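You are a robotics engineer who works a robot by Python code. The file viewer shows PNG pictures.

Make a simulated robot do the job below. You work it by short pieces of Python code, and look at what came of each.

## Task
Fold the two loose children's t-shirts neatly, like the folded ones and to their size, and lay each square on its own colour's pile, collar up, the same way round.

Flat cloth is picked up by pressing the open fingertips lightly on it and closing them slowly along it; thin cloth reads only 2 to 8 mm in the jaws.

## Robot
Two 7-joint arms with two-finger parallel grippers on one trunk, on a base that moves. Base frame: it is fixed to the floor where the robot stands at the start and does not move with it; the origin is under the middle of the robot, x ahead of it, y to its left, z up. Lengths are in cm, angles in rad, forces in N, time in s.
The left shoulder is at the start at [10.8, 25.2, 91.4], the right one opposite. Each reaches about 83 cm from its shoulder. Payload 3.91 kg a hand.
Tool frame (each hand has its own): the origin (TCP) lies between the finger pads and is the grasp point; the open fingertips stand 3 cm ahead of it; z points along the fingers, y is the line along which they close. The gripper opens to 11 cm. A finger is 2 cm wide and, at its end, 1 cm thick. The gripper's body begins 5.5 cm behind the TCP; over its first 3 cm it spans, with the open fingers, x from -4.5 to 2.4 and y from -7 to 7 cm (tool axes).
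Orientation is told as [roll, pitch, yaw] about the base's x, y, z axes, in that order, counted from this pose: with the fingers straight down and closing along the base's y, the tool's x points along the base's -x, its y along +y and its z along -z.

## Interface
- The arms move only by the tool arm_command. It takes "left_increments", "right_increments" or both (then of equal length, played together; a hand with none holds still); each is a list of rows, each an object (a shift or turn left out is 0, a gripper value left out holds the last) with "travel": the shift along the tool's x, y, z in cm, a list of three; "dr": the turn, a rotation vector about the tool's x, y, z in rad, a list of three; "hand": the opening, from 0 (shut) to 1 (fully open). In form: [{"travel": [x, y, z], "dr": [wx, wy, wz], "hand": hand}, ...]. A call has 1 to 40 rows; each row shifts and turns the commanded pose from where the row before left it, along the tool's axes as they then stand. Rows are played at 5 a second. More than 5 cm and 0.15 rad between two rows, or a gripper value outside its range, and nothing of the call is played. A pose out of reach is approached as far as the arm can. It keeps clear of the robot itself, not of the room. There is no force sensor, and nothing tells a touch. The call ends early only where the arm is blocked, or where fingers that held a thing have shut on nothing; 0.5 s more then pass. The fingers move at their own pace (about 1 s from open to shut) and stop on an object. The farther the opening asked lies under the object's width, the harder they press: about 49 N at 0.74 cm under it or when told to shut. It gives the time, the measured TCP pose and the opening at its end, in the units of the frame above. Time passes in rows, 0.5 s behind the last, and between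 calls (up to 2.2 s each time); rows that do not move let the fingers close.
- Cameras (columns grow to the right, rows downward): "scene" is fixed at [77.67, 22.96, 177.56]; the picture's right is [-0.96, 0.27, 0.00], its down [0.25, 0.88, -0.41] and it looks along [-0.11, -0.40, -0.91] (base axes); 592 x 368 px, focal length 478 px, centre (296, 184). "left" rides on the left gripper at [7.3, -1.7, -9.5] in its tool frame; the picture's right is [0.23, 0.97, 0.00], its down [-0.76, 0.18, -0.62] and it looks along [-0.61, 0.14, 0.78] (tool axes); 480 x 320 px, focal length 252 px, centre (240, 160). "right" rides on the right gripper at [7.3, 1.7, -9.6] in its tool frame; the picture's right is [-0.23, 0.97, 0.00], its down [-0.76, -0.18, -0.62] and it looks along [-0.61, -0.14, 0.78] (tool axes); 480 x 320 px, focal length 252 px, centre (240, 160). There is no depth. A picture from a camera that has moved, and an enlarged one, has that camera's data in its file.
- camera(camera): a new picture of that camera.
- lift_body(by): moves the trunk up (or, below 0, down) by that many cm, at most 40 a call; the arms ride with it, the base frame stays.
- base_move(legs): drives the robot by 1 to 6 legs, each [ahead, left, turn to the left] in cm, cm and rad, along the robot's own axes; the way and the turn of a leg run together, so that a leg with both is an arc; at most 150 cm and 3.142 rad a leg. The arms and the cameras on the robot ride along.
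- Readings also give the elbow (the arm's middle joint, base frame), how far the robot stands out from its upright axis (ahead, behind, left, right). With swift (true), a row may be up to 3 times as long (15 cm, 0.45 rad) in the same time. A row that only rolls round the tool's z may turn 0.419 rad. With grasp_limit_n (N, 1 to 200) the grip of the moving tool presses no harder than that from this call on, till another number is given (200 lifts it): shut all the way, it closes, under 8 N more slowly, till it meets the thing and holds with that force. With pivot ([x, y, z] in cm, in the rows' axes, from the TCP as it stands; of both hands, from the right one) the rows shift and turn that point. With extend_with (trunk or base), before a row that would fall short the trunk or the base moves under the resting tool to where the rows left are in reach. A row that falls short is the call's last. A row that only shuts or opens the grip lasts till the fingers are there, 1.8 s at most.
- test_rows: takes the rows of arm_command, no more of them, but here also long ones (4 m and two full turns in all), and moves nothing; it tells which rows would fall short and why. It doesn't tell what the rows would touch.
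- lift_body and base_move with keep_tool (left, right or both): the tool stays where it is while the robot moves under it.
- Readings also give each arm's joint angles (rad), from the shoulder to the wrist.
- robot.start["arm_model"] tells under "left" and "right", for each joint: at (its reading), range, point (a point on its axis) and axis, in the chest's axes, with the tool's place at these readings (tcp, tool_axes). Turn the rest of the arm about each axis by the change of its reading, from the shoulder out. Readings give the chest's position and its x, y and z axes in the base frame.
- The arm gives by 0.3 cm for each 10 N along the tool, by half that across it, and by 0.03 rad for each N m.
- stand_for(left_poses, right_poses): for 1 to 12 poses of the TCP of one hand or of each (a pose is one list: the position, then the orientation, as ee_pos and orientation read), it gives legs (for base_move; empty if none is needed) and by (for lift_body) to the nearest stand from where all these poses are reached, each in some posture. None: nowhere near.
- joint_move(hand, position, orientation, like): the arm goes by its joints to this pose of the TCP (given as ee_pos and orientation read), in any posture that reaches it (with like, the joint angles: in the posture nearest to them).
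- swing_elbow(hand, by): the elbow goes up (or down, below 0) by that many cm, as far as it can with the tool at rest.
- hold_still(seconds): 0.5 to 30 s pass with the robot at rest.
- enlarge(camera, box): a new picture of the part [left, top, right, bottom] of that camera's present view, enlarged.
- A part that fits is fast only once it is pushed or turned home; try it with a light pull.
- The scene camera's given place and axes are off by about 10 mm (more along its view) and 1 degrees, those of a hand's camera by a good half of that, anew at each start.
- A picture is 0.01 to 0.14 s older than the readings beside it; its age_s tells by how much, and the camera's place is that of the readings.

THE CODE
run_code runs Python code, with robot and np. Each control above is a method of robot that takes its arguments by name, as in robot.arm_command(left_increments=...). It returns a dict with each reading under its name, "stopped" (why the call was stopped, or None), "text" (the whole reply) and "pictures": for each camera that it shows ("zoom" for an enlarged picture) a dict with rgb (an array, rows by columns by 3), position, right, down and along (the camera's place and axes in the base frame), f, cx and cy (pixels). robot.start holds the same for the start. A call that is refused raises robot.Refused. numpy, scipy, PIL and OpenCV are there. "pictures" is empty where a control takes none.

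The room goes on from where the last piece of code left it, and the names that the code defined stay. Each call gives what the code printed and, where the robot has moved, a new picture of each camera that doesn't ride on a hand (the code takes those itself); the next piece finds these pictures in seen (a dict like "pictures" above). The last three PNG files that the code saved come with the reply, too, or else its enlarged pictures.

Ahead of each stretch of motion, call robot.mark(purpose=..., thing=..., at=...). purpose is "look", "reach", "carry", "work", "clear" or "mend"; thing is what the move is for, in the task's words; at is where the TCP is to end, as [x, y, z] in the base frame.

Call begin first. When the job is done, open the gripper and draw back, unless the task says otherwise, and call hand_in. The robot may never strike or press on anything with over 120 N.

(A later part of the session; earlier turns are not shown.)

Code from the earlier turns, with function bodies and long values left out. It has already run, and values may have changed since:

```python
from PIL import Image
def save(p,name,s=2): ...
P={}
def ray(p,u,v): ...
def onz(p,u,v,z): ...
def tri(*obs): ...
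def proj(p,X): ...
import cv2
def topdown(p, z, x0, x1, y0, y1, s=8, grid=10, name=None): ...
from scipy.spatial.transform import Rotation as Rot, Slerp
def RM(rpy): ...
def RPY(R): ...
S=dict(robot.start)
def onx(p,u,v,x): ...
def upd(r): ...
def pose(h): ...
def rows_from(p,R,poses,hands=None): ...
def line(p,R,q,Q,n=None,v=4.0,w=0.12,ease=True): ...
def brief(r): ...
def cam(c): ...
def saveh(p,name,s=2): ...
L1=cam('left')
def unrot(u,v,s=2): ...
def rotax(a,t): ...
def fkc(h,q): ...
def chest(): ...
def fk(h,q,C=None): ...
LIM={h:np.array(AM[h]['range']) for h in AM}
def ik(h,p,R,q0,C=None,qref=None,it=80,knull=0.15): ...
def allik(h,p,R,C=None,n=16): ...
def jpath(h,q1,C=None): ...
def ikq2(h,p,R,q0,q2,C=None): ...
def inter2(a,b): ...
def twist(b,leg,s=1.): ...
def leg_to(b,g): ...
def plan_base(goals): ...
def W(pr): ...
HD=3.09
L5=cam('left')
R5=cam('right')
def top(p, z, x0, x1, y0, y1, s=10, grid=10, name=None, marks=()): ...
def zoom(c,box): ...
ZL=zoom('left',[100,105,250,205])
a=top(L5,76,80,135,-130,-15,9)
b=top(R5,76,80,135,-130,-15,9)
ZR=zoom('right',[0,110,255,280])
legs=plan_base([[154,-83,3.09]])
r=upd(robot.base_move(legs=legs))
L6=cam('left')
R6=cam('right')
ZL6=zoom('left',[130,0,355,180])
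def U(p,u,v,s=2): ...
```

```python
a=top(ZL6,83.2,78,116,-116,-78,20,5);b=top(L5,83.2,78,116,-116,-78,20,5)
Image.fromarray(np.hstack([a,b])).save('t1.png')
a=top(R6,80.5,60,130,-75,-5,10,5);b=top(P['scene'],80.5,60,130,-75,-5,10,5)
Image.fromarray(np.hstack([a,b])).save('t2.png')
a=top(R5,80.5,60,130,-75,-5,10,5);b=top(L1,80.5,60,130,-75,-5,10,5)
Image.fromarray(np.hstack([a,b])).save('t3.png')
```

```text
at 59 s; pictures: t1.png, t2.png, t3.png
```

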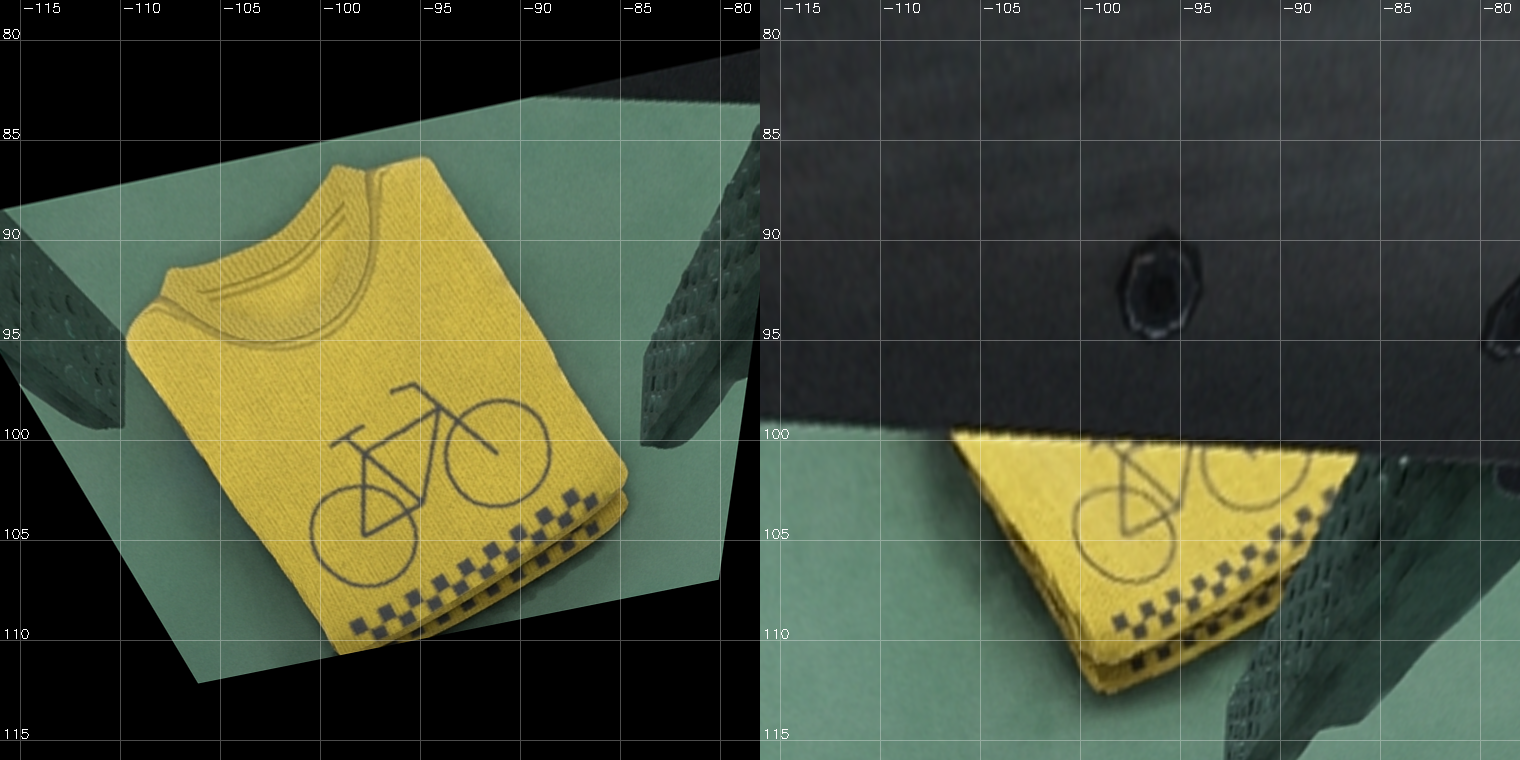

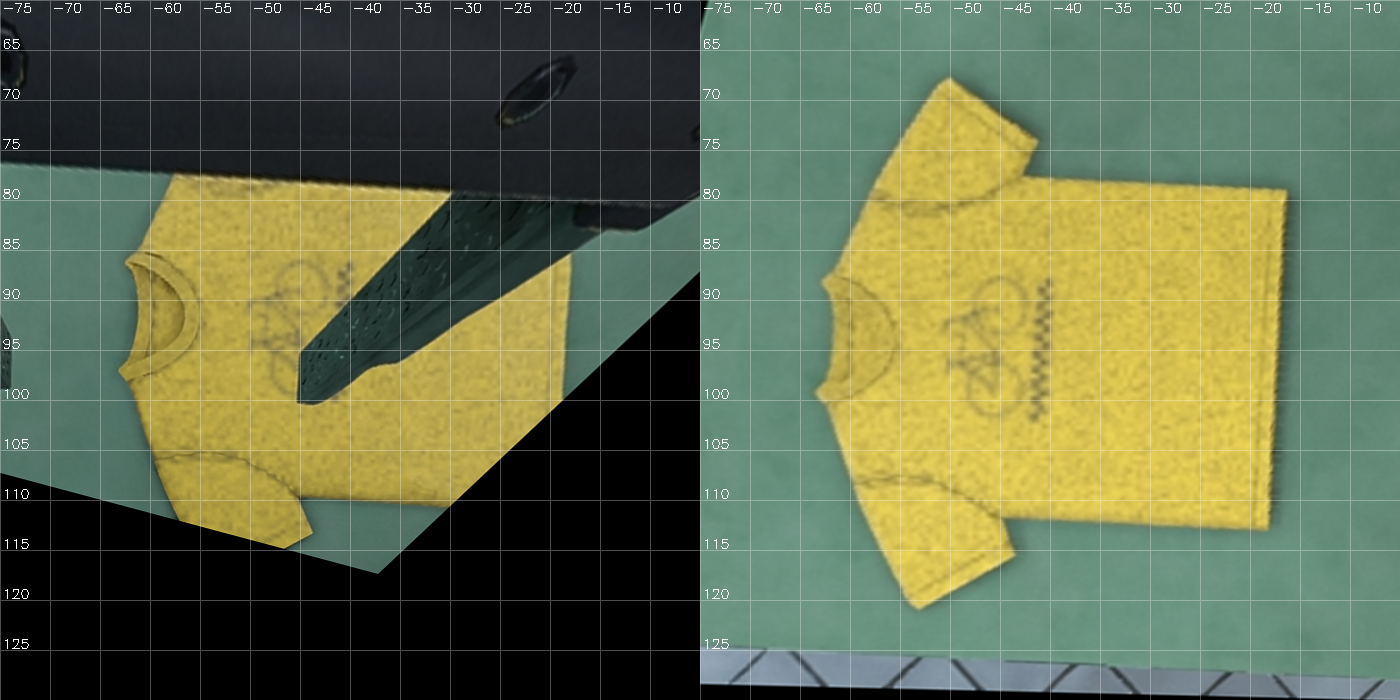

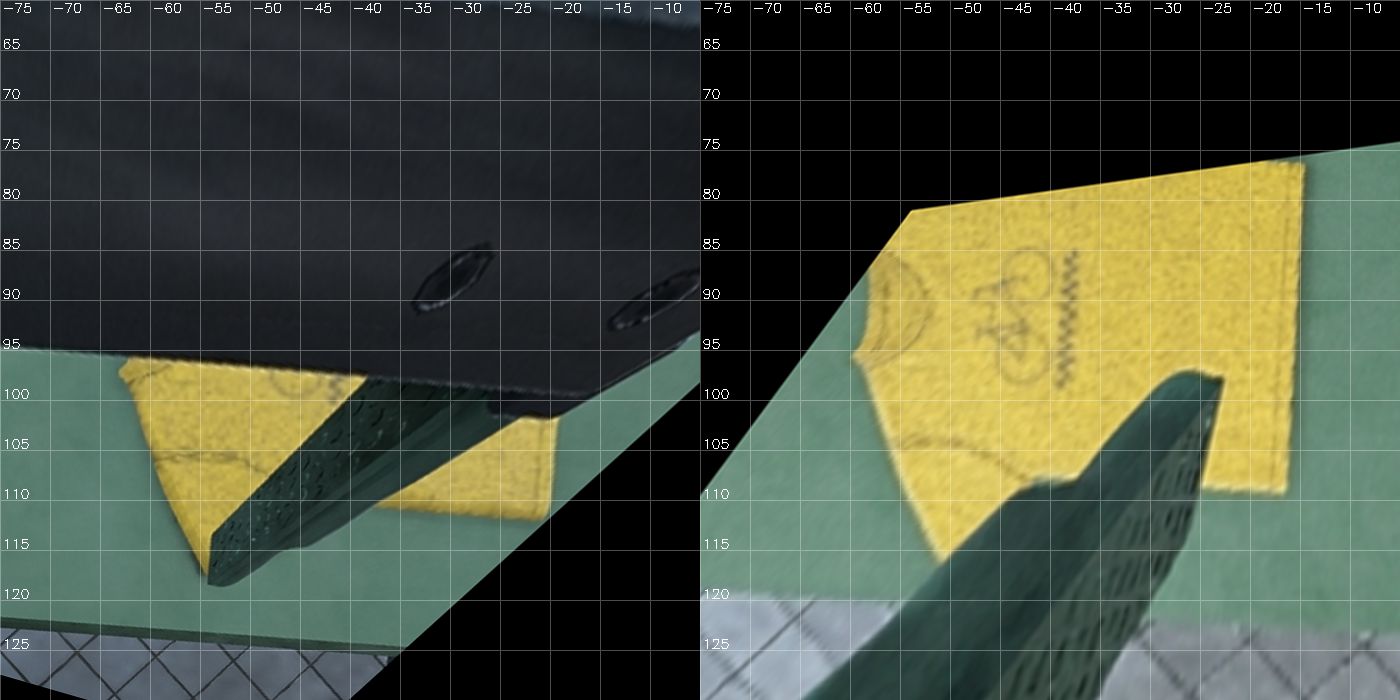

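```python
def chest_at(b,hz=112.):
    # chest pose for a base pose, from the two trunk heights read so far
    cx=np.interp(hz,[92.7,112,126],[9.44,5.3,2.3]);pit=np.interp(hz,[92.7,112,126],[0.7056,0.506,0.36])
    Rz=Rot.from_euler('z',b[2]).as_matrix()
    return np.array([b[0],b[1],0])+Rz@np.array([cx,0,hz]),Rz@Rot.from_euler('y',pit).as_matrix()
def ORI(yaw,lean=0.,ldir=None):
    # fingers down with this yaw, then the fingertips swung by lean toward the azimuth ldir
    R=RM([0,0,yaw])
    if lean:
        d=np.array([np.cos(ldir),np.sin(ldir),0]);R=Rot.from_rotvec(np.cross([0,0,-1],d)*lean).as_matrix()@R
    return R
def chk(h,ps,C,q=None):
    q=np.array(q if q is not None else S[h+'_joint angles'])
    for p,R in ps:
        q,e,a,pts=ik(h,p,R,q,C)
        print(h,np.round(p,0),q.round(2),'err',round(e,1),round(a,2),'mrg',np.minimum(q-LIM[h][:,0],LIM[h][:,1]-q).min().round(2),'elb',pts[3].round(0))
    return q
C=chest_at([149,-38,HD])
yl,yr=HD-np.pi/2,HD+np.pi/2
chk('left',[([115,-54,83],ORI(yl)),([112,-54,105],ORI(yl,.2,HD)),([110,-54,122],ORI(yl,.5,HD)),([110,-54,134],ORI(yl,.7,HD)),([95,-54,120],ORI(yl,.6,HD)),([76,-54,102],ORI(yl,.5,HD)),([98,-54,85],ORI(yl,0.2,HD))],C)
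chk('right',[([109,-22,83],ORI(yr)),([110,-22,100],ORI(yr,.2,HD)),([110,-22,115],ORI(yr,.5,HD)),([110,-22,125],ORI(yr,.7,HD)),([95,-22,111],ORI(yr,.6,HD)),([78,-22,93],ORI(yr,.5,HD)),([90,-22,85],ORI(yr,0.2,HD))],C);
```

```text
left [115 -54  83] [ 1.85  0.85 -1.69  2.41  1.26 -1.49  0.01] err 0.0 0.0 mrg 0.1 elb [116. -85. 105.]
left [112 -54 105] [ 2.4   0.85 -1.42  2.39  1.8  -1.67 -0.02] err 0.0 0.0 mrg 0.12 elb [117. -85. 119.]
left [110 -54 122] [ 2.69  0.77 -1.23  2.14  1.87 -1.87 -0.14] err 0.0 0.0 mrg 0.14 elb [119. -83. 127.]
left [110 -54 134] [ 2.86  0.67 -1.16  1.88  1.79 -1.99 -0.3 ] err 0.0 0.0 mrg 0.02 elb [121. -80. 132.]
left [ 95 -54 120] [ 2.52  0.71 -1.36  1.84  1.49 -1.71 -0.46] err 0.0 0.0 mrg 0.3 elb [115. -81. 123.]
left [ 76 -54 102] [ 2.11  0.45 -1.38  1.17  1.19 -1.39 -0.86] err 0.0 0.0 mrg 0.61 elb [109. -73. 113.]
left [ 98 -54  85] [ 1.88  0.77 -1.56  1.97  1.21 -1.44 -0.35] err 0.0 0.0 mrg 0.55 elb [114. -82. 106.]
right [109 -22  83] [ 1.9   0.68 -1.67  2.12  1.35 -1.46 -0.12] err 0.0 0.0 mrg 0.4 elb [117.   8. 106.]
right [110 -22 100] [ 2.31  0.71 -1.55  2.29  1.62 -1.59  0.01] err 0.0 0.0 mrg 0.22 elb [118.   8. 117.]
right [110 -22 115] [ 2.58  0.69 -1.34  2.24  1.72 -1.75 -0.  ] err 0.0 0.0 mrg 0.26 elb [121.   8. 125.]
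right [110 -22 125] [ 2.73  0.65 -1.24  2.11  1.7  -1.85 -0.09] err 0.0 0.0 mrg 0.15 elb [122.   6. 129.]
right [ 95 -22 111] [ 2.38  0.61 -1.46  1.91  1.33 -1.6  -0.29] err 0.0 0.0 mrg 0.41 elb [117.   6. 120.]
right [ 78 -22  93] [ 1.97  0.31 -1.41  1.14  1.05 -1.3  -0.72] err 0.0 0.0 mrg 0.7 elb [111.  -3. 108.]
right [ 90 -22  85] [ 1.9   0.47 -1.53  1.5   1.24 -1.42 -0.53] err 0.0 0.0 mrg 0.59 elb [113.   2. 106.]
at 59 s; pictures: none, as the robot has not moved
```

```python
legs=plan_base([[149,-38,HD]])
robot.mark(purpose='reach',thing='the yellow t-shirt',at=[102,-49,103])
r=upd(robot.base_move(legs=legs)); brief(r)
L7=cam('left'); R7=cam('right')
a=top(L7,80.5,55,125,-75,5,9,5);b=top(R7,80.5,55,125,-55,25,9,5)
Image.fromarray(np.hstack([a,b])).save('t1.png')
saveh(L7,'a.png'); saveh(R7,'b.png')
```

```text
[  6.94 -44.43  -0.  ] pole 79 tree 104 [[153.7, -82.7, 3.1], [152.5, -71.5, 3.1], [151.3, -60.4, 3.1], [150.2, -49.2, 3.1], [149.0, -38.0, 3.1]]
t 63.3 stopped None
  left [101.32, -51.26, 103.0] [-0.002, -0.052, 3.108] w 11.0 q [2.311, 0.607, -1.517, 1.897, 1.763, -1.67, 1.314] elb [111.7, -80.4, 117.8]
  right [102.92, -18.26, 103.0] [0.0, -0.047, 3.112] w 11.0 q [2.288, 0.796, -1.489, 1.957, 1.754, -1.71, 1.162] elb [119.1, 8.03, 116.51]
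  base [148.39, -40.16, 3.097] chest [143.54, -40.05, 111.92] [-0.8732, 0.0392, -0.4857] trunk [-37.4, 14.1] out [51.0, 30.0, 48.0, 54.0]
at 63 s; pictures: scene, t1.png, a.png, b.png
```

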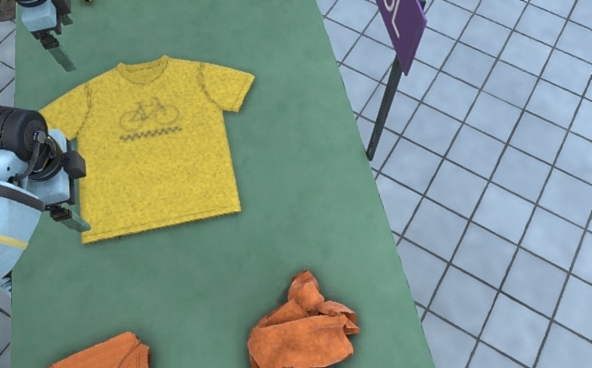

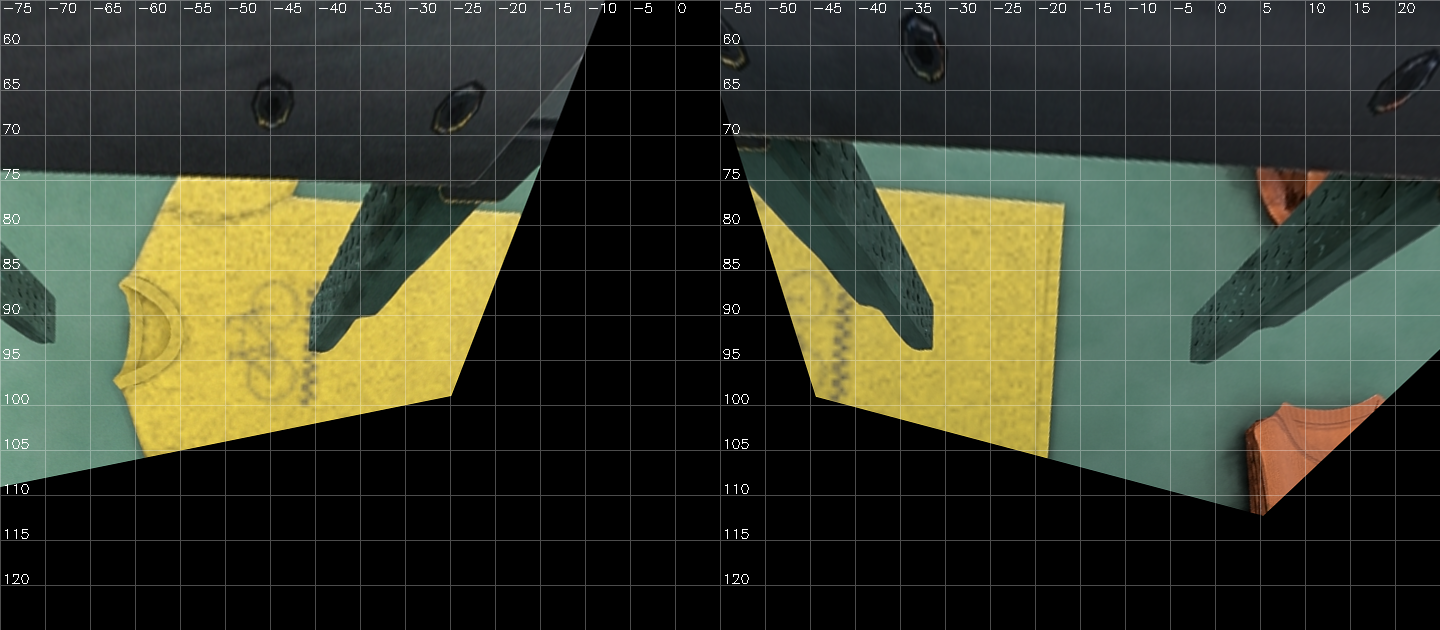

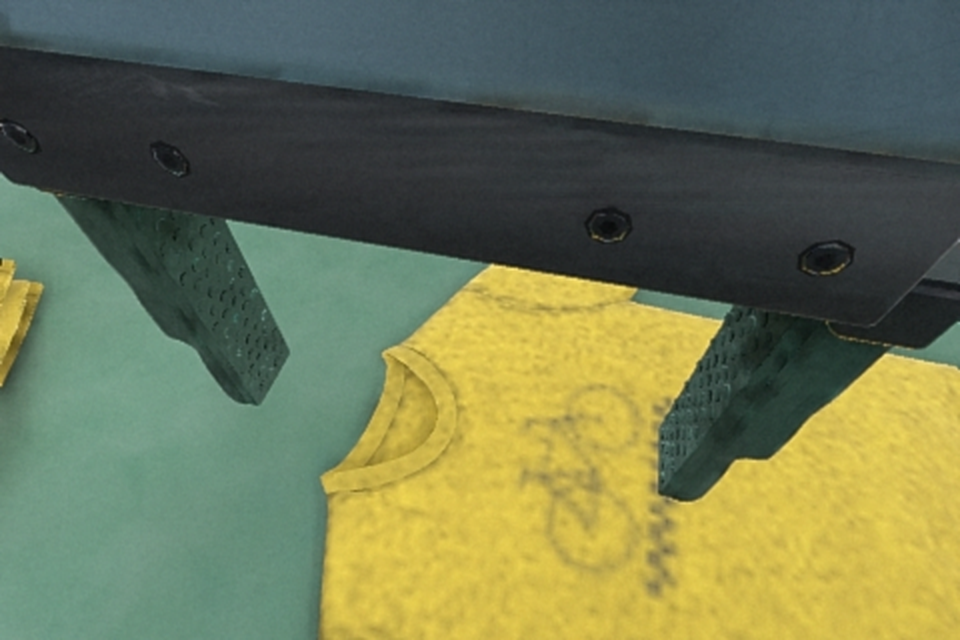

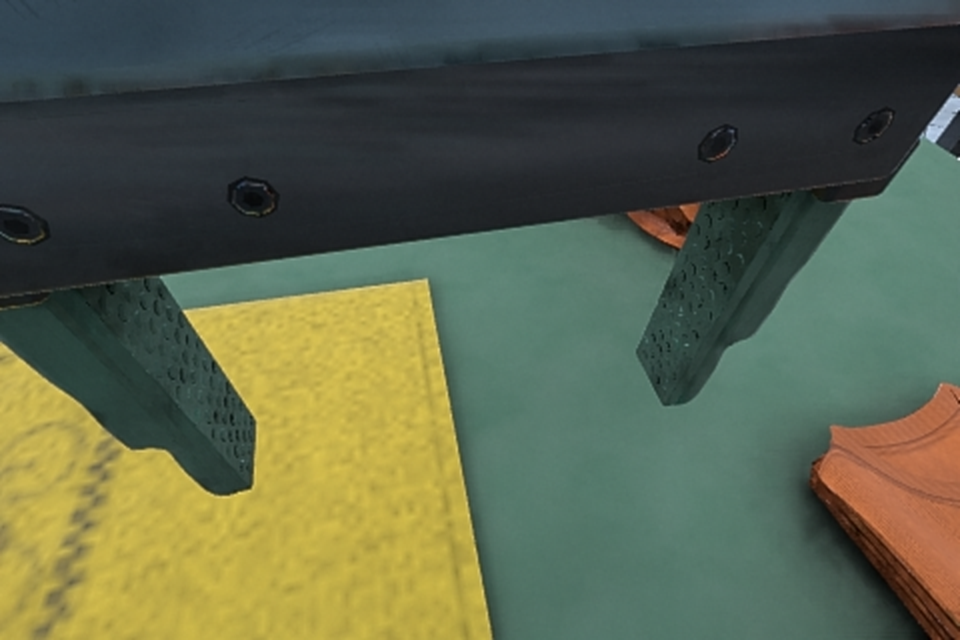

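```python
from scipy.interpolate import PchipInterpolator, CubicSpline
from scipy.spatial.transform import RotationSpline
CMD={}; GR={'left':1.,'right':1.}
def sync(hs=('left','right')):
    for h in hs: CMD[h]=pose(h)
sync()
def curve(h,wps,ts,n,ease=0.5):
    # wps: list of (pos,R[,hand]); ts: their times in 0..1; starts from the commanded pose
    ps=[CMD[h][0]]+[np.array(w[0],float) for w in wps];Rs=[CMD[h][1]]+[w[1] for w in wps]
    g=[GR[h]]
    for w in wps: g.append(w[2] if len(w)>2 and w[2] is not None else g[-1])
    T=np.r_[0,ts];t=np.arange(1,n+1)/n;t=np.clip((1-ease)*t+ease*t*t*(3-2*t),0,1)
    Pp=PchipInterpolator(T,np.array(ps))(t);sl=Slerp(T,Rot.from_matrix(Rs))(t).as_matrix()
    return list(zip(Pp,sl)),np.interp(t,T,g)
def build(left=None,right=None,ts=None,n=None,v=4.,w=0.13,ease=0.5):
    d={h:x for h,x in(('left',left),('right',right)) if x}
    k=len(next(iter(d.values())))
    if ts is None:
        seg=np.zeros(k)
        for h,x in d.items():
            ps=[CMD[h][0]]+[np.array(a[0],float) for a in x];Rs=[CMD[h][1]]+[a[1] for a in x]
            seg=np.maximum(seg,[max(np.linalg.norm(ps[i+1]-ps[i])/v,Rot.from_matrix(Rs[i].T@Rs[i+1]).magnitude()/w,1e-3) for i in range(k)])
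        ts=np.cumsum(seg)/seg.sum();ts[-1]=1
    for m in([n] if n else range(1,200)):
        out={};ok=True
        for h,x in d.items():
            ps,g=curve(h,x,ts,m,ease);chg=np.abs(np.diff(np.r_[GR[h],g]))>1e-6
            rows=rows_from(*CMD[h],ps,[gi if c else None for gi,c in zip(g,chg)]);out[h]=(rows,ps,g)
            ok&=max(np.linalg.norm(a['travel']) for a in rows)<=v*1.001 and max(np.linalg.norm(a['dr']) for a in rows)<=w*1.001
        if ok and m>=min(k,3): break
    return out
def test(b):
    n=len(next(iter(b.values()))[0])
    t=robot.test_rows(**{h+'_increments':b[h][0][:40] for h in b})['text'];print(n,'rows:',t);return t.startswith('every')
def play(b,quiet=False,**kw):
    n=len(next(iter(b.values()))[0]);r=None
    for i in range(0,n,40):
        r=upd(robot.arm_command(**{h+'_increments':b[h][0][i:i+40] for h in b},**kw))
        j=min(i+40,n)-1
        for h in b: CMD[h]=b[h][1][j];GR[h]=float(b[h][2][j])
        if r['stopped']: print('STOPPED',r['stopped']);sync(list(b));break
    if not quiet: rep()
    return r
def rep():
    for h in('left','right'):
        p,R=pose(h);print(h,p,'off',(p-CMD[h][0]).round(2),'rot',Rot.from_matrix(R@CMD[h][1].T).as_rotvec().round(3),'w',S[h+'_gripper_width'],'q',np.round(S[h+'_joint angles'],2))
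    print('t',S['clock'],'chest',S['chest position'])
def go(left=None,right=None,kw={},quiet=False,**k):
    b=build(left,right,**k)
    if test(b): return play(b,quiet,**kw)
AXS=np.deg2rad(90-3.0)   # shirt axis, collar to hem
FW=AXS+np.pi/2           # away from the robot
yl,yr=FW-np.pi/2,FW+np.pi/2
robot.mark(purpose='reach',thing='the yellow t-shirt: near sleeve and hem corner',at=[115,-53,92])
go([([115,-53,92],ORI(yl),0.42)],[([109.3,-21.3,92],ORI(yr),0.42)])
L8=cam('left'); R8=cam('right')
saveh(L8,'a.png'); saveh(R8,'b.png')
a=top(L8,80.5,95,125,-65,-35,22,5);b=top(R8,80.5,95,125,-40,-10,22,5)
Image.fromarray(np.hstack([a,b])).save('t1.png')
```

```text
16 rows: every row is in reach
left [114.9  -53.01  92.01] off [-0.1  -0.01  0.01] rot [ 0.005 -0.     0.002] w 4.5 q [ 2.08  0.73 -1.57  2.42  1.57 -1.57  0.11]
right [109.26 -21.29  92.  ] off [-0.04  0.01  0.  ] rot [-0.002  0.002  0.   ] w 4.54 q [ 2.05  0.8  -1.54  2.21  1.56 -1.59 -0.16]
t 67.0 chest [143.5, -40.03, 111.92]
at 67 s; pictures: scene, a.png, b.png, t1.png
```

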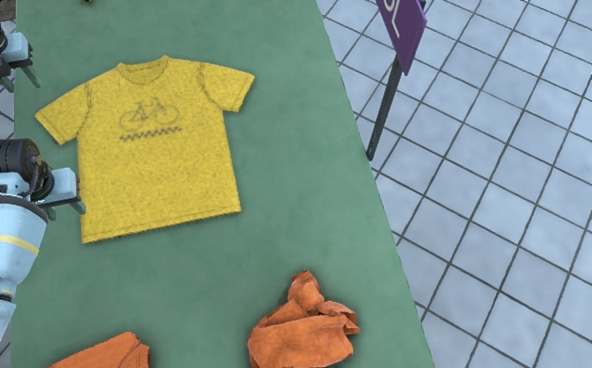

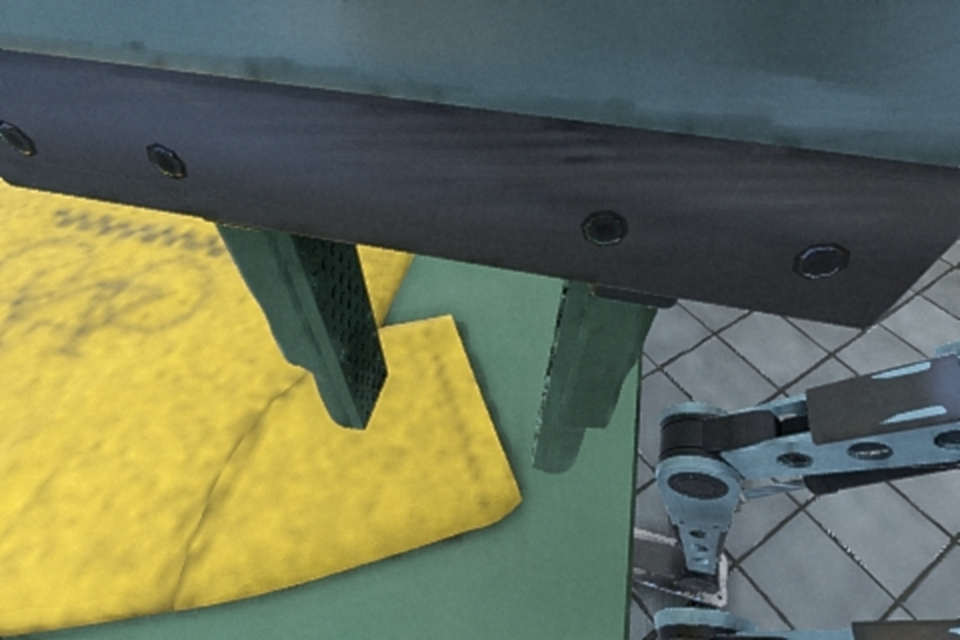

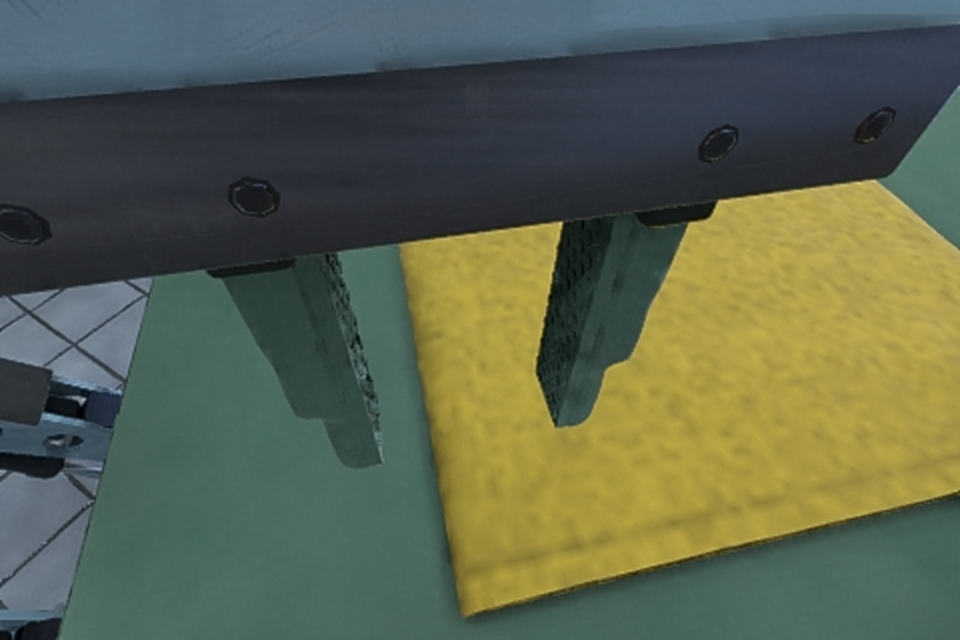

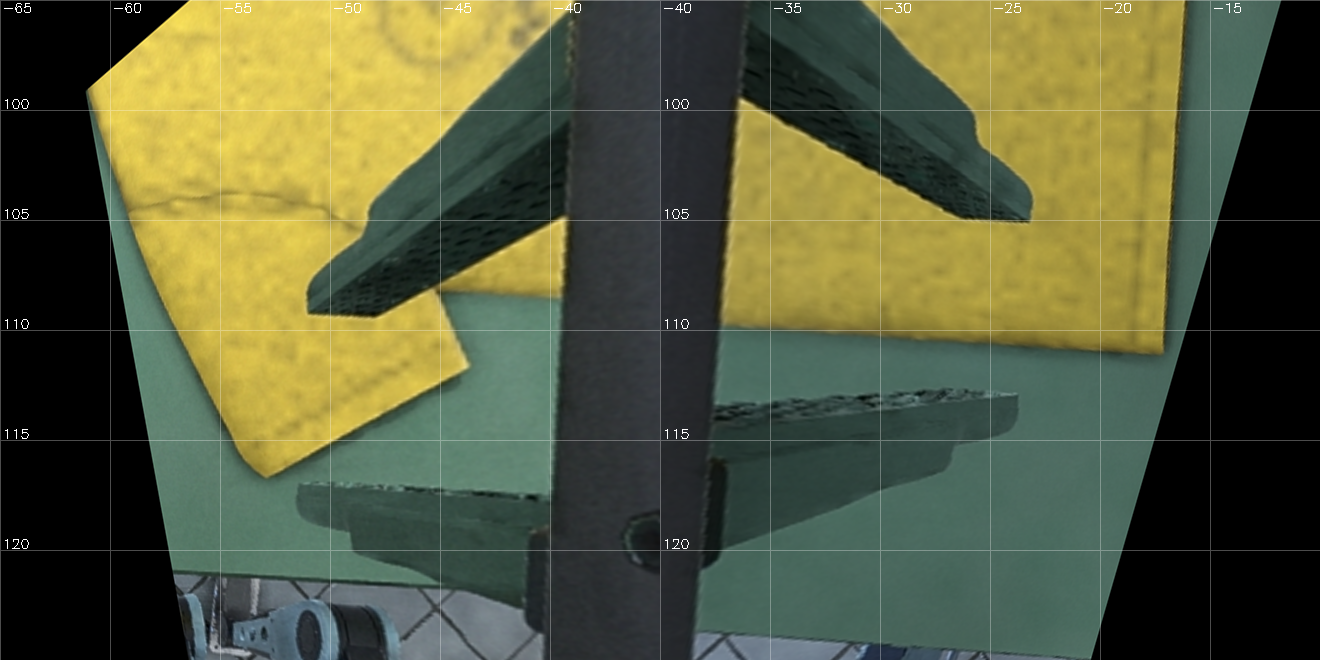

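```python
L8b=cam('left');print(np.abs(L8b['rgb'].astype(int)-L8['rgb']).mean(),L8['position'],L8b['position'],L8['age_s'])
def crops(items,name,r=14,s=10,cols=4):
    ims=[]
    for p,u,v in items:
        u0,v0=int(round(u))-r,int(round(v))-r
        pad=cv2.copyMakeBorder(p['rgb'].astype(np.uint8),40,40,40,40,cv2.BORDER_CONSTANT)
        im=cv2.resize(pad[v0+40:v0+40+2*r,u0+40:u0+40+2*r],None,fx=s,fy=s,interpolation=cv2.INTER_CUBIC)
        cv2.drawMarker(im,(int((u-u0)*s),int((v-v0)*s)),(255,0,0),cv2.MARKER_CROSS,14,1)
        cv2.putText(im,'%.1f %.1f'%(u,v),(3,14),0,.45,(255,255,255),1);ims.append(im)
    while len(ims)%cols: ims.append(np.zeros_like(ims[0]))
    Image.fromarray(np.vstack([np.hstack(ims[i:i+cols]) for i in range(0,len(ims),cols)])).save(name)
FT=[U(L7,258,405),U(L7,289,351),U(L7,660,495),U(L7,658,428),U(L8,366,430),U(L8,387,373),U(L8,531,467),U(L8,540,408),
    U(R7,253,487),U(R7,255,419),U(R7,666,405),U(R7,638,352),U(R8,383,462),U(R8,374,404),U(R8,556,427),U(R8,537,371)]
crops(FT,'t1.png')
saveh(L8b,'a.png')
```

```text
5.094327256944444 [116.3  -60.39 101.54] [116.3  -60.39 101.54] 0.052
at 67 s; pictures: t1.png, a.png
```

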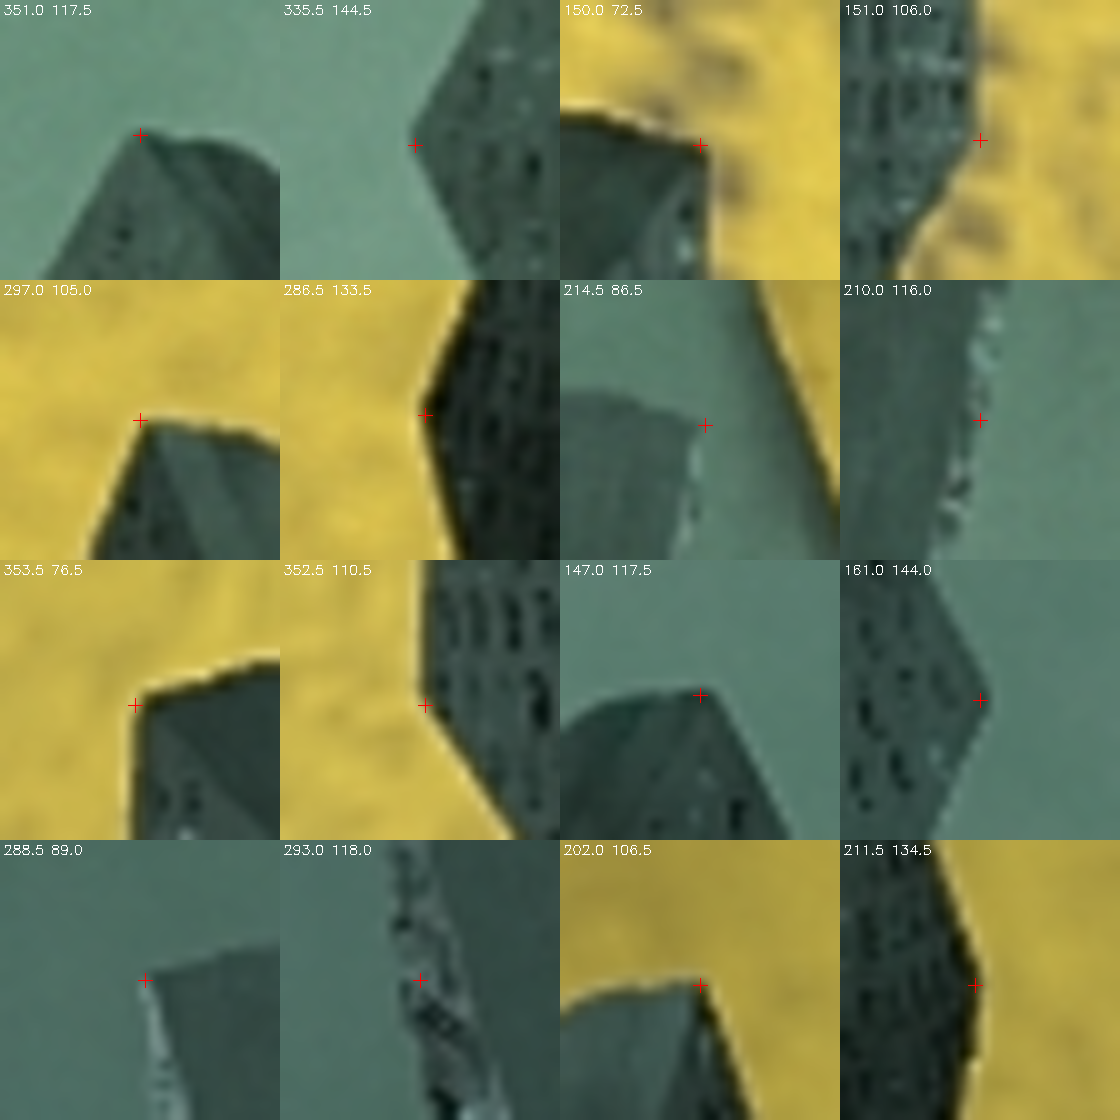

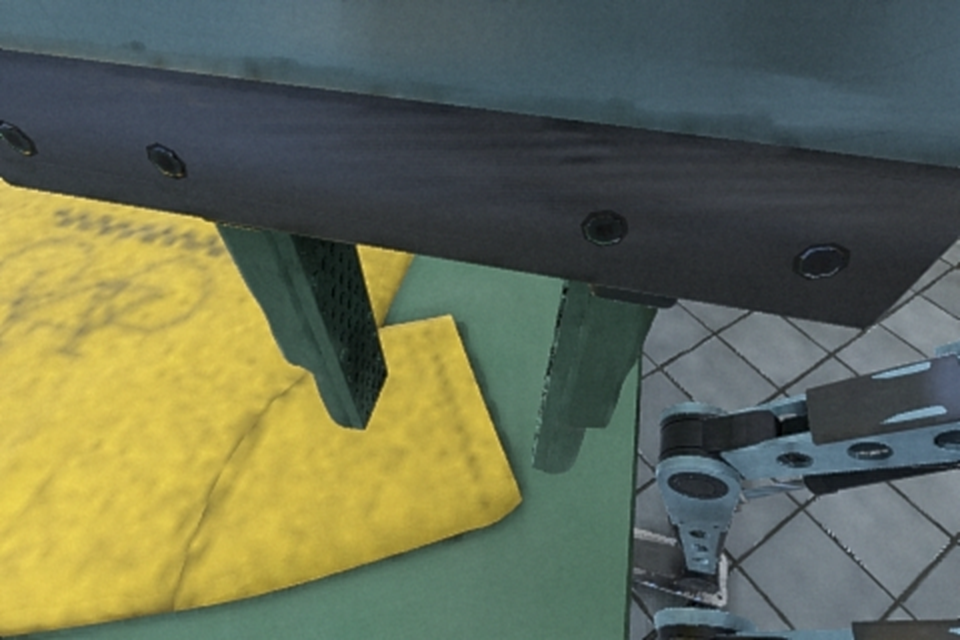

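```python
SC0=P['scene']
def N(p,u,v,s=2): return (p,u/s,v/s)
OBS=[('A',U(ZR,34,312),'R'),('F',U(ZR,950,337),'R'),('K',U(ZR,160,415),'R'),
('A',U(R6,413,428),'R'),('B',U(R6,399,313),'R'),('K',U(R6,497,540),'R'),('E',U(R6,743,537),'R'),('D',U(R6,802,593),'R'),
('B',U(L6,927,395),'L0'),('A',U(L7,321,479),'L0'),('B',U(L7,383,354),'L0'),('J',U(L7,631,300),'L0'),('G',U(R7,428,279),'R'),
('C',U(L8,522,499),'L1'),('D',U(L8,452,316),'L1'),('K',U(L8,172,611),'L1'),('F',U(R8,464,617),'R'),
('A',N(SC0,237,126),'S'),('B',N(SC0,331,110),'S'),('C',N(SC0,69,232),'S'),('D',N(SC0,121,290),'S'),('E',N(SC0,154,273),'S'),('F',N(SC0,165,489),'S'),('G',N(SC0,483,422),'S'),('H',N(SC0,510,153),'S'),('I',N(SC0,477,224),'S'),('J',N(SC0,444,219),'S'),('K',N(SC0,171,166),'S'),
('H',N(P['right'],357,378),'R'),('I',N(P['right'],444,403),'R'),('F',U(L1,608,438),'L0'),('G',U(L1,631,634),'L0'),('A',U(L1,925,541),'L0')]
crops([o[1] for o in OBS],'t1.png',r=10,s=9,cols=7)
ZS=zoom('scene',[0,130,148,222]);save(ZS,'a.png',2)
ZS2=zoom('scene',[0,20,148,112]);save(ZS2,'b.png',2)
for h in('left','right'):
    p,R=pose(h);w=S[h+'_gripper_width']
    for sx in(1,-1):
        for sy in(1,-1): print(h,sx,sy,(p+R@[sx*.9,sy*w/2,3]).round(1),(2*proj(ZS if h=='right' else ZS2,p+R@[sx*.9,sy*w/2,3])).round(0))
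```

```text
left 1 1 [112.6 -53.8  89. ] [429. 517.]
left 1 -1 [117.1 -54.   89. ] [264. 547.]
left -1 1 [112.7 -52.   89. ] [430. 569.]
left -1 -1 [117.2 -52.2  89. ] [264. 599.]
right 1 1 [111.6 -20.5  89. ] [565. 703.]
right 1 -1 [107.  -20.3  89. ] [752. 665.]
right -1 1 [111.5 -22.3  89. ] [563. 636.]
right -1 -1 [106.9 -22.1  89. ] [749. 599.]
at 67 s; pictures: t1.png, a.png, b.png
```

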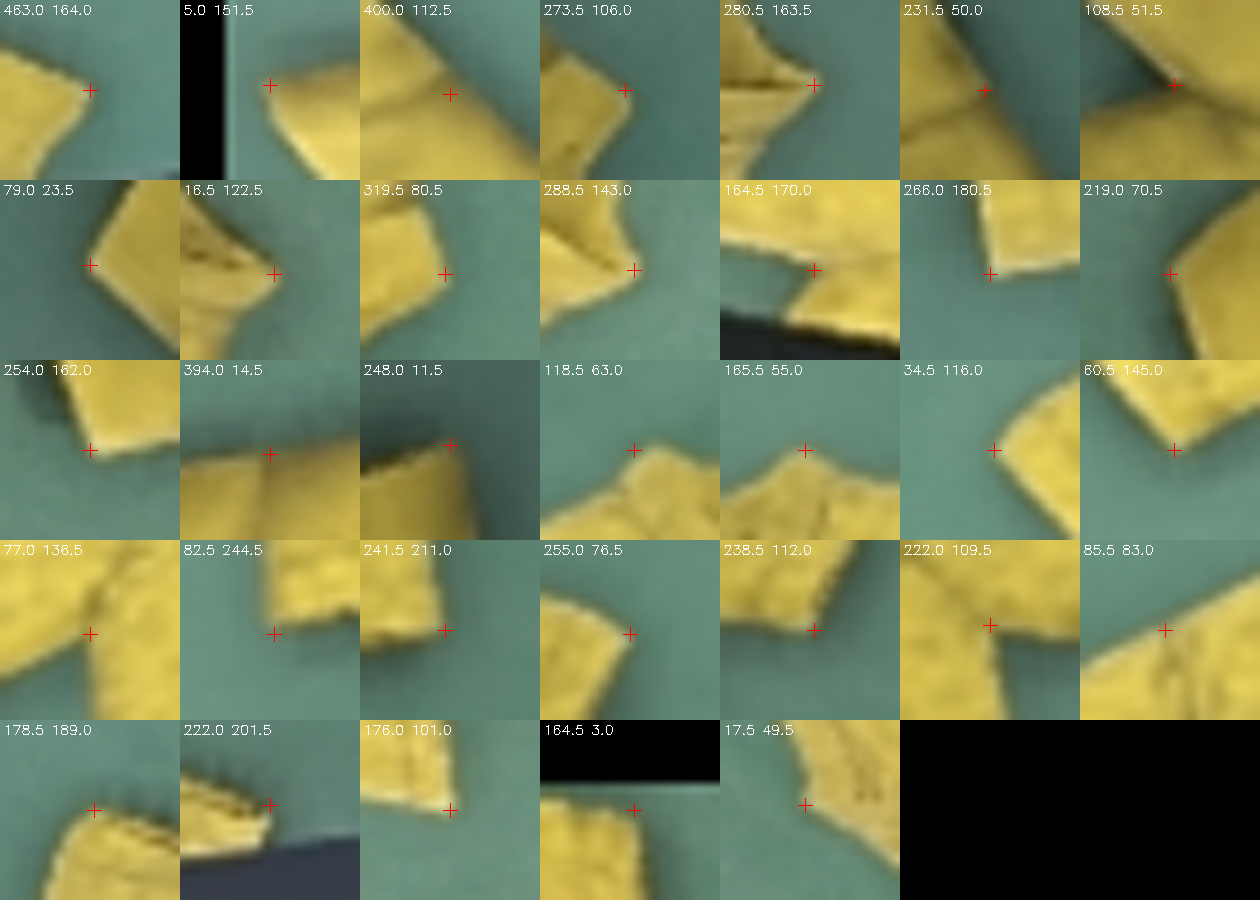

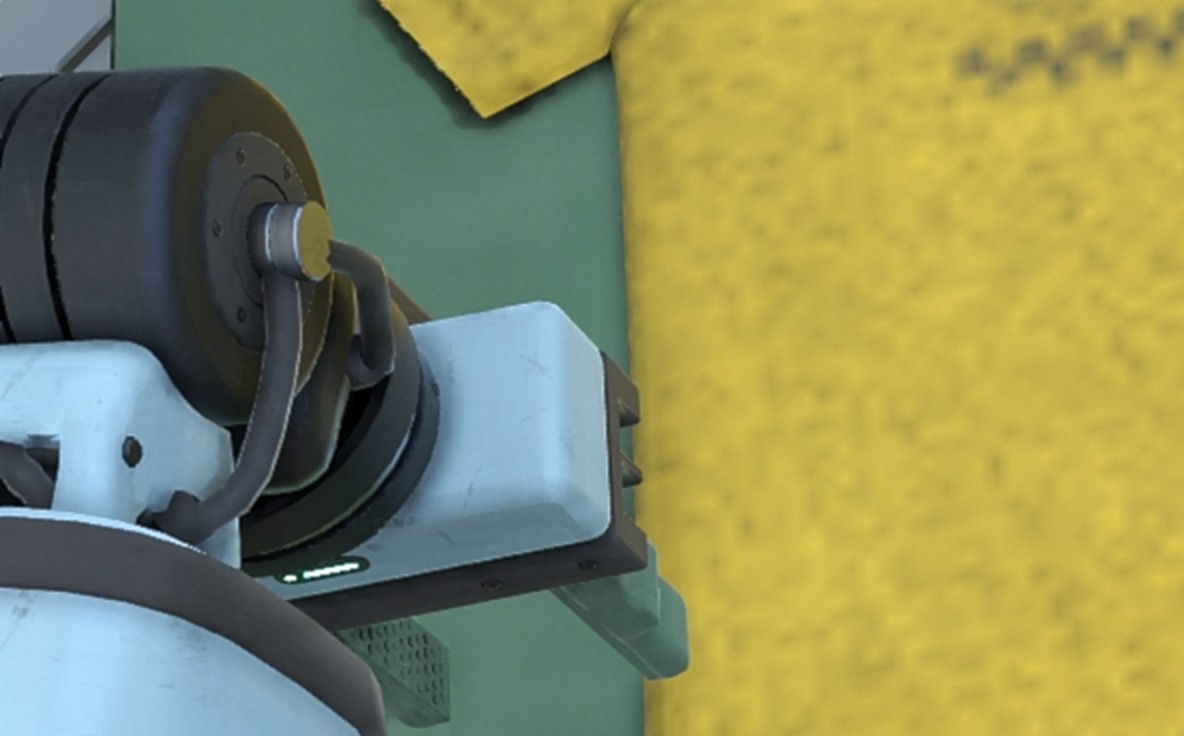

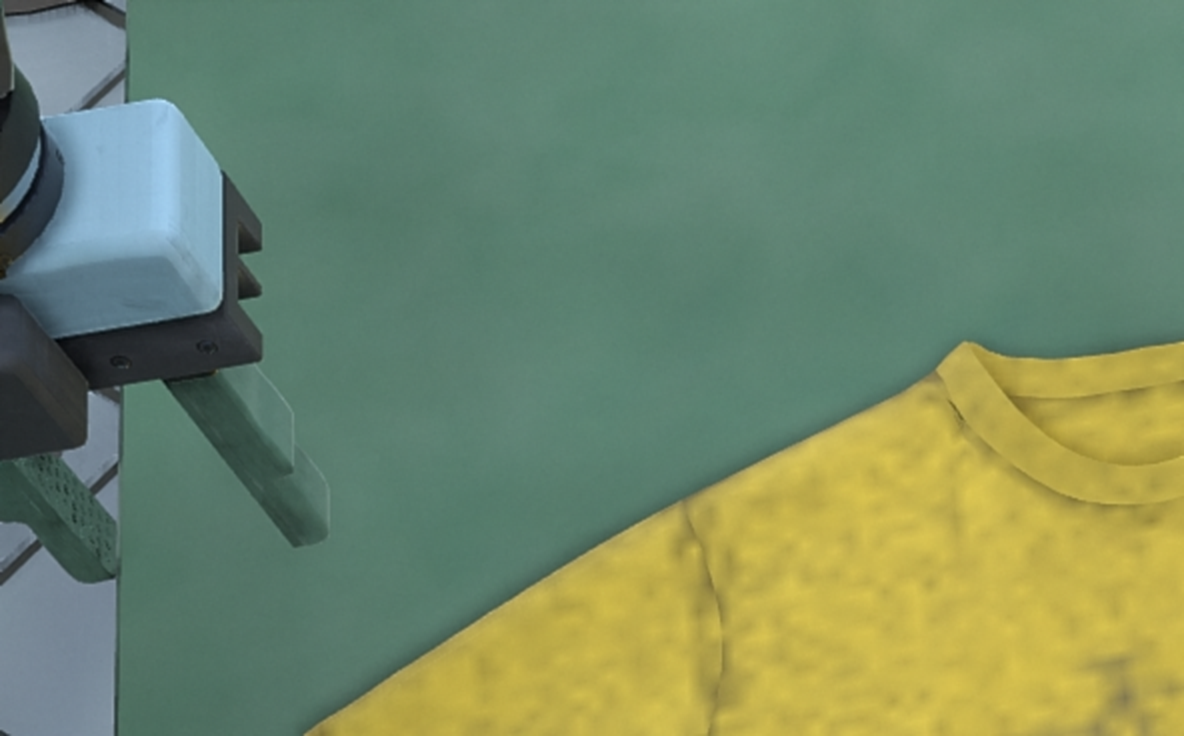

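```python
from scipy.optimize import least_squares
def corr(p,d):
    # d: shift and small turn in the camera's own axes
    M=np.c_[p['right'],p['down'],p['along']];M2=M@Rot.from_rotvec(d[3:6]).as_matrix()
    q=dict(p);q['position']=p['position']+M@d[:3];q['right'],q['down'],q['along']=M2.T;return q
def shift(p,e,c):
    Rz=Rot.from_euler('z',e[2]).as_matrix();q=dict(p);c=np.array([c[0],c[1],0])
    q['position']=c+Rz@(p['position']-c)+[e[0],e[1],0]
    for k in('right','down','along'):q[k]=Rz@p[k]
    return q
TP={id(L7):([101.32,-51.26,103.0],[-0.002,-0.052,3.108],11.),id(R7):([102.92,-18.26,103.0],[0,-0.047,3.112],11.),
    id(L8):(S['left_ee_pos'],S['left_orientation'],4.5),id(R8):(S['right_ee_pos'],S['right_orientation'],4.54)}
FTs=[(0,1,1,'L0'),(1,-1,1,'L0'),(2,1,-1,'L0'),(3,-1,-1,'L0'),(4,1,1,'L1'),(5,-1,1,'L1'),(6,1,-1,'L1'),(8,1,1,'R'),(9,-1,1,'R'),(10,1,-1,'R'),(11,-1,-1,'R'),(12,1,1,'R'),(14,1,-1,'R'),(15,-1,-1,'R')]
SF=[('right',1,1,N(ZS,450,720)),('right',-1,1,N(ZS,448,655)),('right',1,-1,N(ZS,647,680)),('left',-1,1,N(ZS2,295,547)),('left',-1,-1,N(ZS2,116,577)),('left',1,-1,N(ZS2,116,525))]
TP8={h:pose(h)+(S[h+'_gripper_width'],) for h in('left','right')}
names=sorted({o[0] for o in OBS});cams=['L0','L1','R','S']
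stop={id(P['right']):0,id(L1):0,id(ZR):1,id(R6):2,id(L6):2};stc=[(0,0),(171,-93),(154,-83)]
X0=np.array([onz(*[o[1] for o in OBS if o[0]==n and o[2]=='S'][0],80.5) for n in names])
def unpack(x):
    return dict(zip(cams,x[:24].reshape(4,6))),x[24:33].reshape(3,3),x[33:39].reshape(2,3),x[39],x[40],x[41:].reshape(-1,3)
def res(x,verbose=False):
    cd,be,te,hw,zt,X=unpack(x);r=[]
    for n,(p,u,v),c in OBS:
        q=corr(p,cd[c])
        if id(p) in stop:q=shift(q,be[stop[id(p)]],stc[stop[id(p)]])
        if p is L8: q['position']=q['position']+te[0]
        if p is R8: q['position']=q['position']+te[1]
        Xn=X[names.index(n)];dist=np.linalg.norm(Xn-q['position']);sig=np.hypot(.7,p['f']*(.12 if c=='S' or p is L8 or p is R8 else .3)/dist)
        e=(proj(q,Xn)-[u,v]);r+=list(e/sig)
        if verbose:print(n,c,(e*dist/p['f']).round(2))
    for i,sx,sy,c in FTs:
        p,u,v=FT[i];tp,to,w=TP[id(p)];e=proj(corr(p,cd[c]),np.array(tp)+RM(to)@[sx*hw,sy*w/2,3])-[u,v];r+=list(e/1.2)
        if verbose:print('ft',c,e.round(1))
    for h,sx,sy,(p,u,v) in SF:
        tp,R,w=TP8[h];e=proj(corr(p,cd['S']),tp+te[int(h=='right')]+R@[sx*hw,sy*w/2,3])-[u,v];r+=list(e/3)
        if verbose:print('sf',e.round(1))
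    for c in cams: r+=list(cd[c]/([1,1,1.5,.02,.02,.02] if c=='S' else [.5,.5,.6,.012,.012,.012]))
    r+=list((cd['L0']-cd['L1'])/[.2,.2,.2,.01,.01,.01])
    r+=list((be/[[3,3,.02],[.7,.7,.006],[.5,.5,.005]]).ravel())+list((te/.25).ravel())+[(hw-.95)/.1]+list((X[:,2]-zt)/.2)
    return np.array(r)
x0=np.r_[np.zeros(39),.95,80.5,X0.ravel()]
sol=least_squares(res,x0,loss='soft_l1');res(sol.x,True)
cd,be,te,hw,zt,X=unpack(sol.x)
print({c:cd[c].round(3).tolist() for c in cams},be.round(3),te.round(2),hw,zt)
for n,x_ in zip(names,X):print(n,x_.round(2))
```

```text
A R [-0.15 -0.05]
F R [0.07 0.01]
K R [-0.   -0.08]
A R [-0.15 -0.12]
B R [ 0.01 -0.18]
K R [-0.07  0.12]
E R [0.08 0.07]
D R [ 0.17 -0.17]
B L0 [-0.17  0.3 ]
A L0 [ 0.09 -0.16]
B L0 [0.04 0.22]
J L0 [0.05 0.08]
G R [-0.1 -0.1]
C L1 [ 0.   -0.02]
D L1 [-0.    0.04]
K L1 [-0.01  0.  ]
F R [ 0.01 -0.02]
A S [ 0.08 -0.07]
B S [-0.09 -0.01]
C S [0.02 0.07]
D S [0.04 0.04]
E S [-0.05  0.04]
F S [-0.02 -0.07]
G S [ 0.02 -0.1 ]
H S [0.04 0.04]
I S [0.05 0.04]
J S [-0.01  0.03]
K S [-0.  -0.1]
H R [-0.1   0.19]
I R [-0.1   0.24]
F L0 [ 0.3  -0.07]
G L0 [0.15 0.01]
A L0 [-0.08 -0.22]
ft L0 [-0.3 -0. ]
ft L0 [ 0.  -0.5]
ft L0 [0.5 0.4]
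ft L0 [-0.9  0.1]
ft L1 [ 0.2 -0.1]
ft L1 [-0.9 -0.2]
ft L1 [0.6 0.3]
ft R [ 0.7 -0.7]
ft R [-0.4 -0.9]
ft R [-0.  -0.3]
ft R [-0.2  0.1]
ft R [-1.1  0.9]
ft R [0.3 0.4]
ft R [0.7 1. ]
sf [0.4 0.9]
sf [-0.1 -2.1]
sf [-1.4  0.6]
sf [-2.1  0.8]
sf [1.1 1.3]
sf [ 1.  -0.6]
{'L0': [-0.639, 0.714, 0.516, 0.0, -0.004, -0.001], 'L1': [-0.578, 0.668, 0.574, -0.002, -0.004, -0.0], 'R': [-0.211, 0.487, 0.654, -0.008, -0.009, -0.019], 'S': [-0.386, -0.266, 1.405, -0.005, 0.024, 0.007]} [[-0.588 -0.579  0.002]
 [ 0.166  0.242 -0.001]
 [-0.197  0.126 -0.001]] [[ 0.05 -0.09  0.17]
 [-0.09  0.14 -0.1 ]] 0.9331775062085369 80.25070447918301
A [ 96.45 -61.88  80.33]
B [ 85.13 -61.39  80.07]
C [117.27 -51.82  80.31]
D [112.23 -42.47  80.3 ]
E [108.53 -43.73  80.25]
F [110.15 -17.71  80.28]
G [ 76.85 -15.8   80.26]
H [ 65.27 -48.82  80.23]
I [ 71.55 -40.04  80.22]
J [ 75.17 -41.78  80.25]
K [104.95 -58.22  80.22]
at 67 s; pictures: none, as the robot has not moved
```

```python
CD={'left':cd['L1'].copy(),'right':cd['R'].copy(),'scene':cd['S'].copy()}
def cam(c): return corr(robot.camera(camera=c)['pictures'][c],CD[c])
def zoom(c,box): return corr(robot.enlarge(camera=c,box=[int(b) for b in box])['pictures']['zoom'],CD[c])
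AXS=np.deg2rad(86.55);FW=AXS+np.pi/2;yl,yr=FW-np.pi/2,FW+np.pi/2
ea=np.array([np.cos(AXS),np.sin(AXS),0]);en=np.array([np.sin(AXS),-np.cos(AXS),0]) # along the shirt; toward the robot
Z=np.array([0,0,1.])
gL=np.array([113.45,-51.2,0]);gR=np.array([110.15,-17.71,0])-2.0*ea-3.05*en
robot.mark(purpose='reach',thing='the yellow t-shirt: near sleeve and hem corner',at=(gL+83*Z).tolist())
go([(gL+85*Z,ORI(yl)),(gL+82.9*Z,ORI(yl))],[(gR+85*Z,ORI(yr)),(gR+82.9*Z,ORI(yr))],ts=[.5,1],n=8)
def both(name='h.png',box=None):
    global LL,RR
    LL,RR=(cam('left'),cam('right')) if box is None else (zoom('left',box),zoom('right',box))
    im=Image.fromarray(np.hstack([LL['rgb'][::-1,::-1],RR['rgb'][::-1,::-1]]).astype(np.uint8));im.resize((int(im.width*1.6),int(im.height*1.6)),Image.LANCZOS).save(name)
both(box=[100,0,400,200])
```

```text
8 rows: every row is in reach
left [113.48 -51.17  83.09] off [0.03 0.03 0.19] rot [0.002 0.004 0.   ] w 4.5 q [ 1.92  0.66 -1.72  2.3   1.3  -1.47  0.08]
right [106.94 -19.55  83.76] off [-0.05 -0.03  0.86] rot [-0.003  0.014  0.006] w 4.52 q [ 1.92  0.82 -1.65  2.1   1.36 -1.45 -0.26]
t 68.9 chest [143.66, -40.04, 111.92]
at 69 s; pictures: scene, h.png
```

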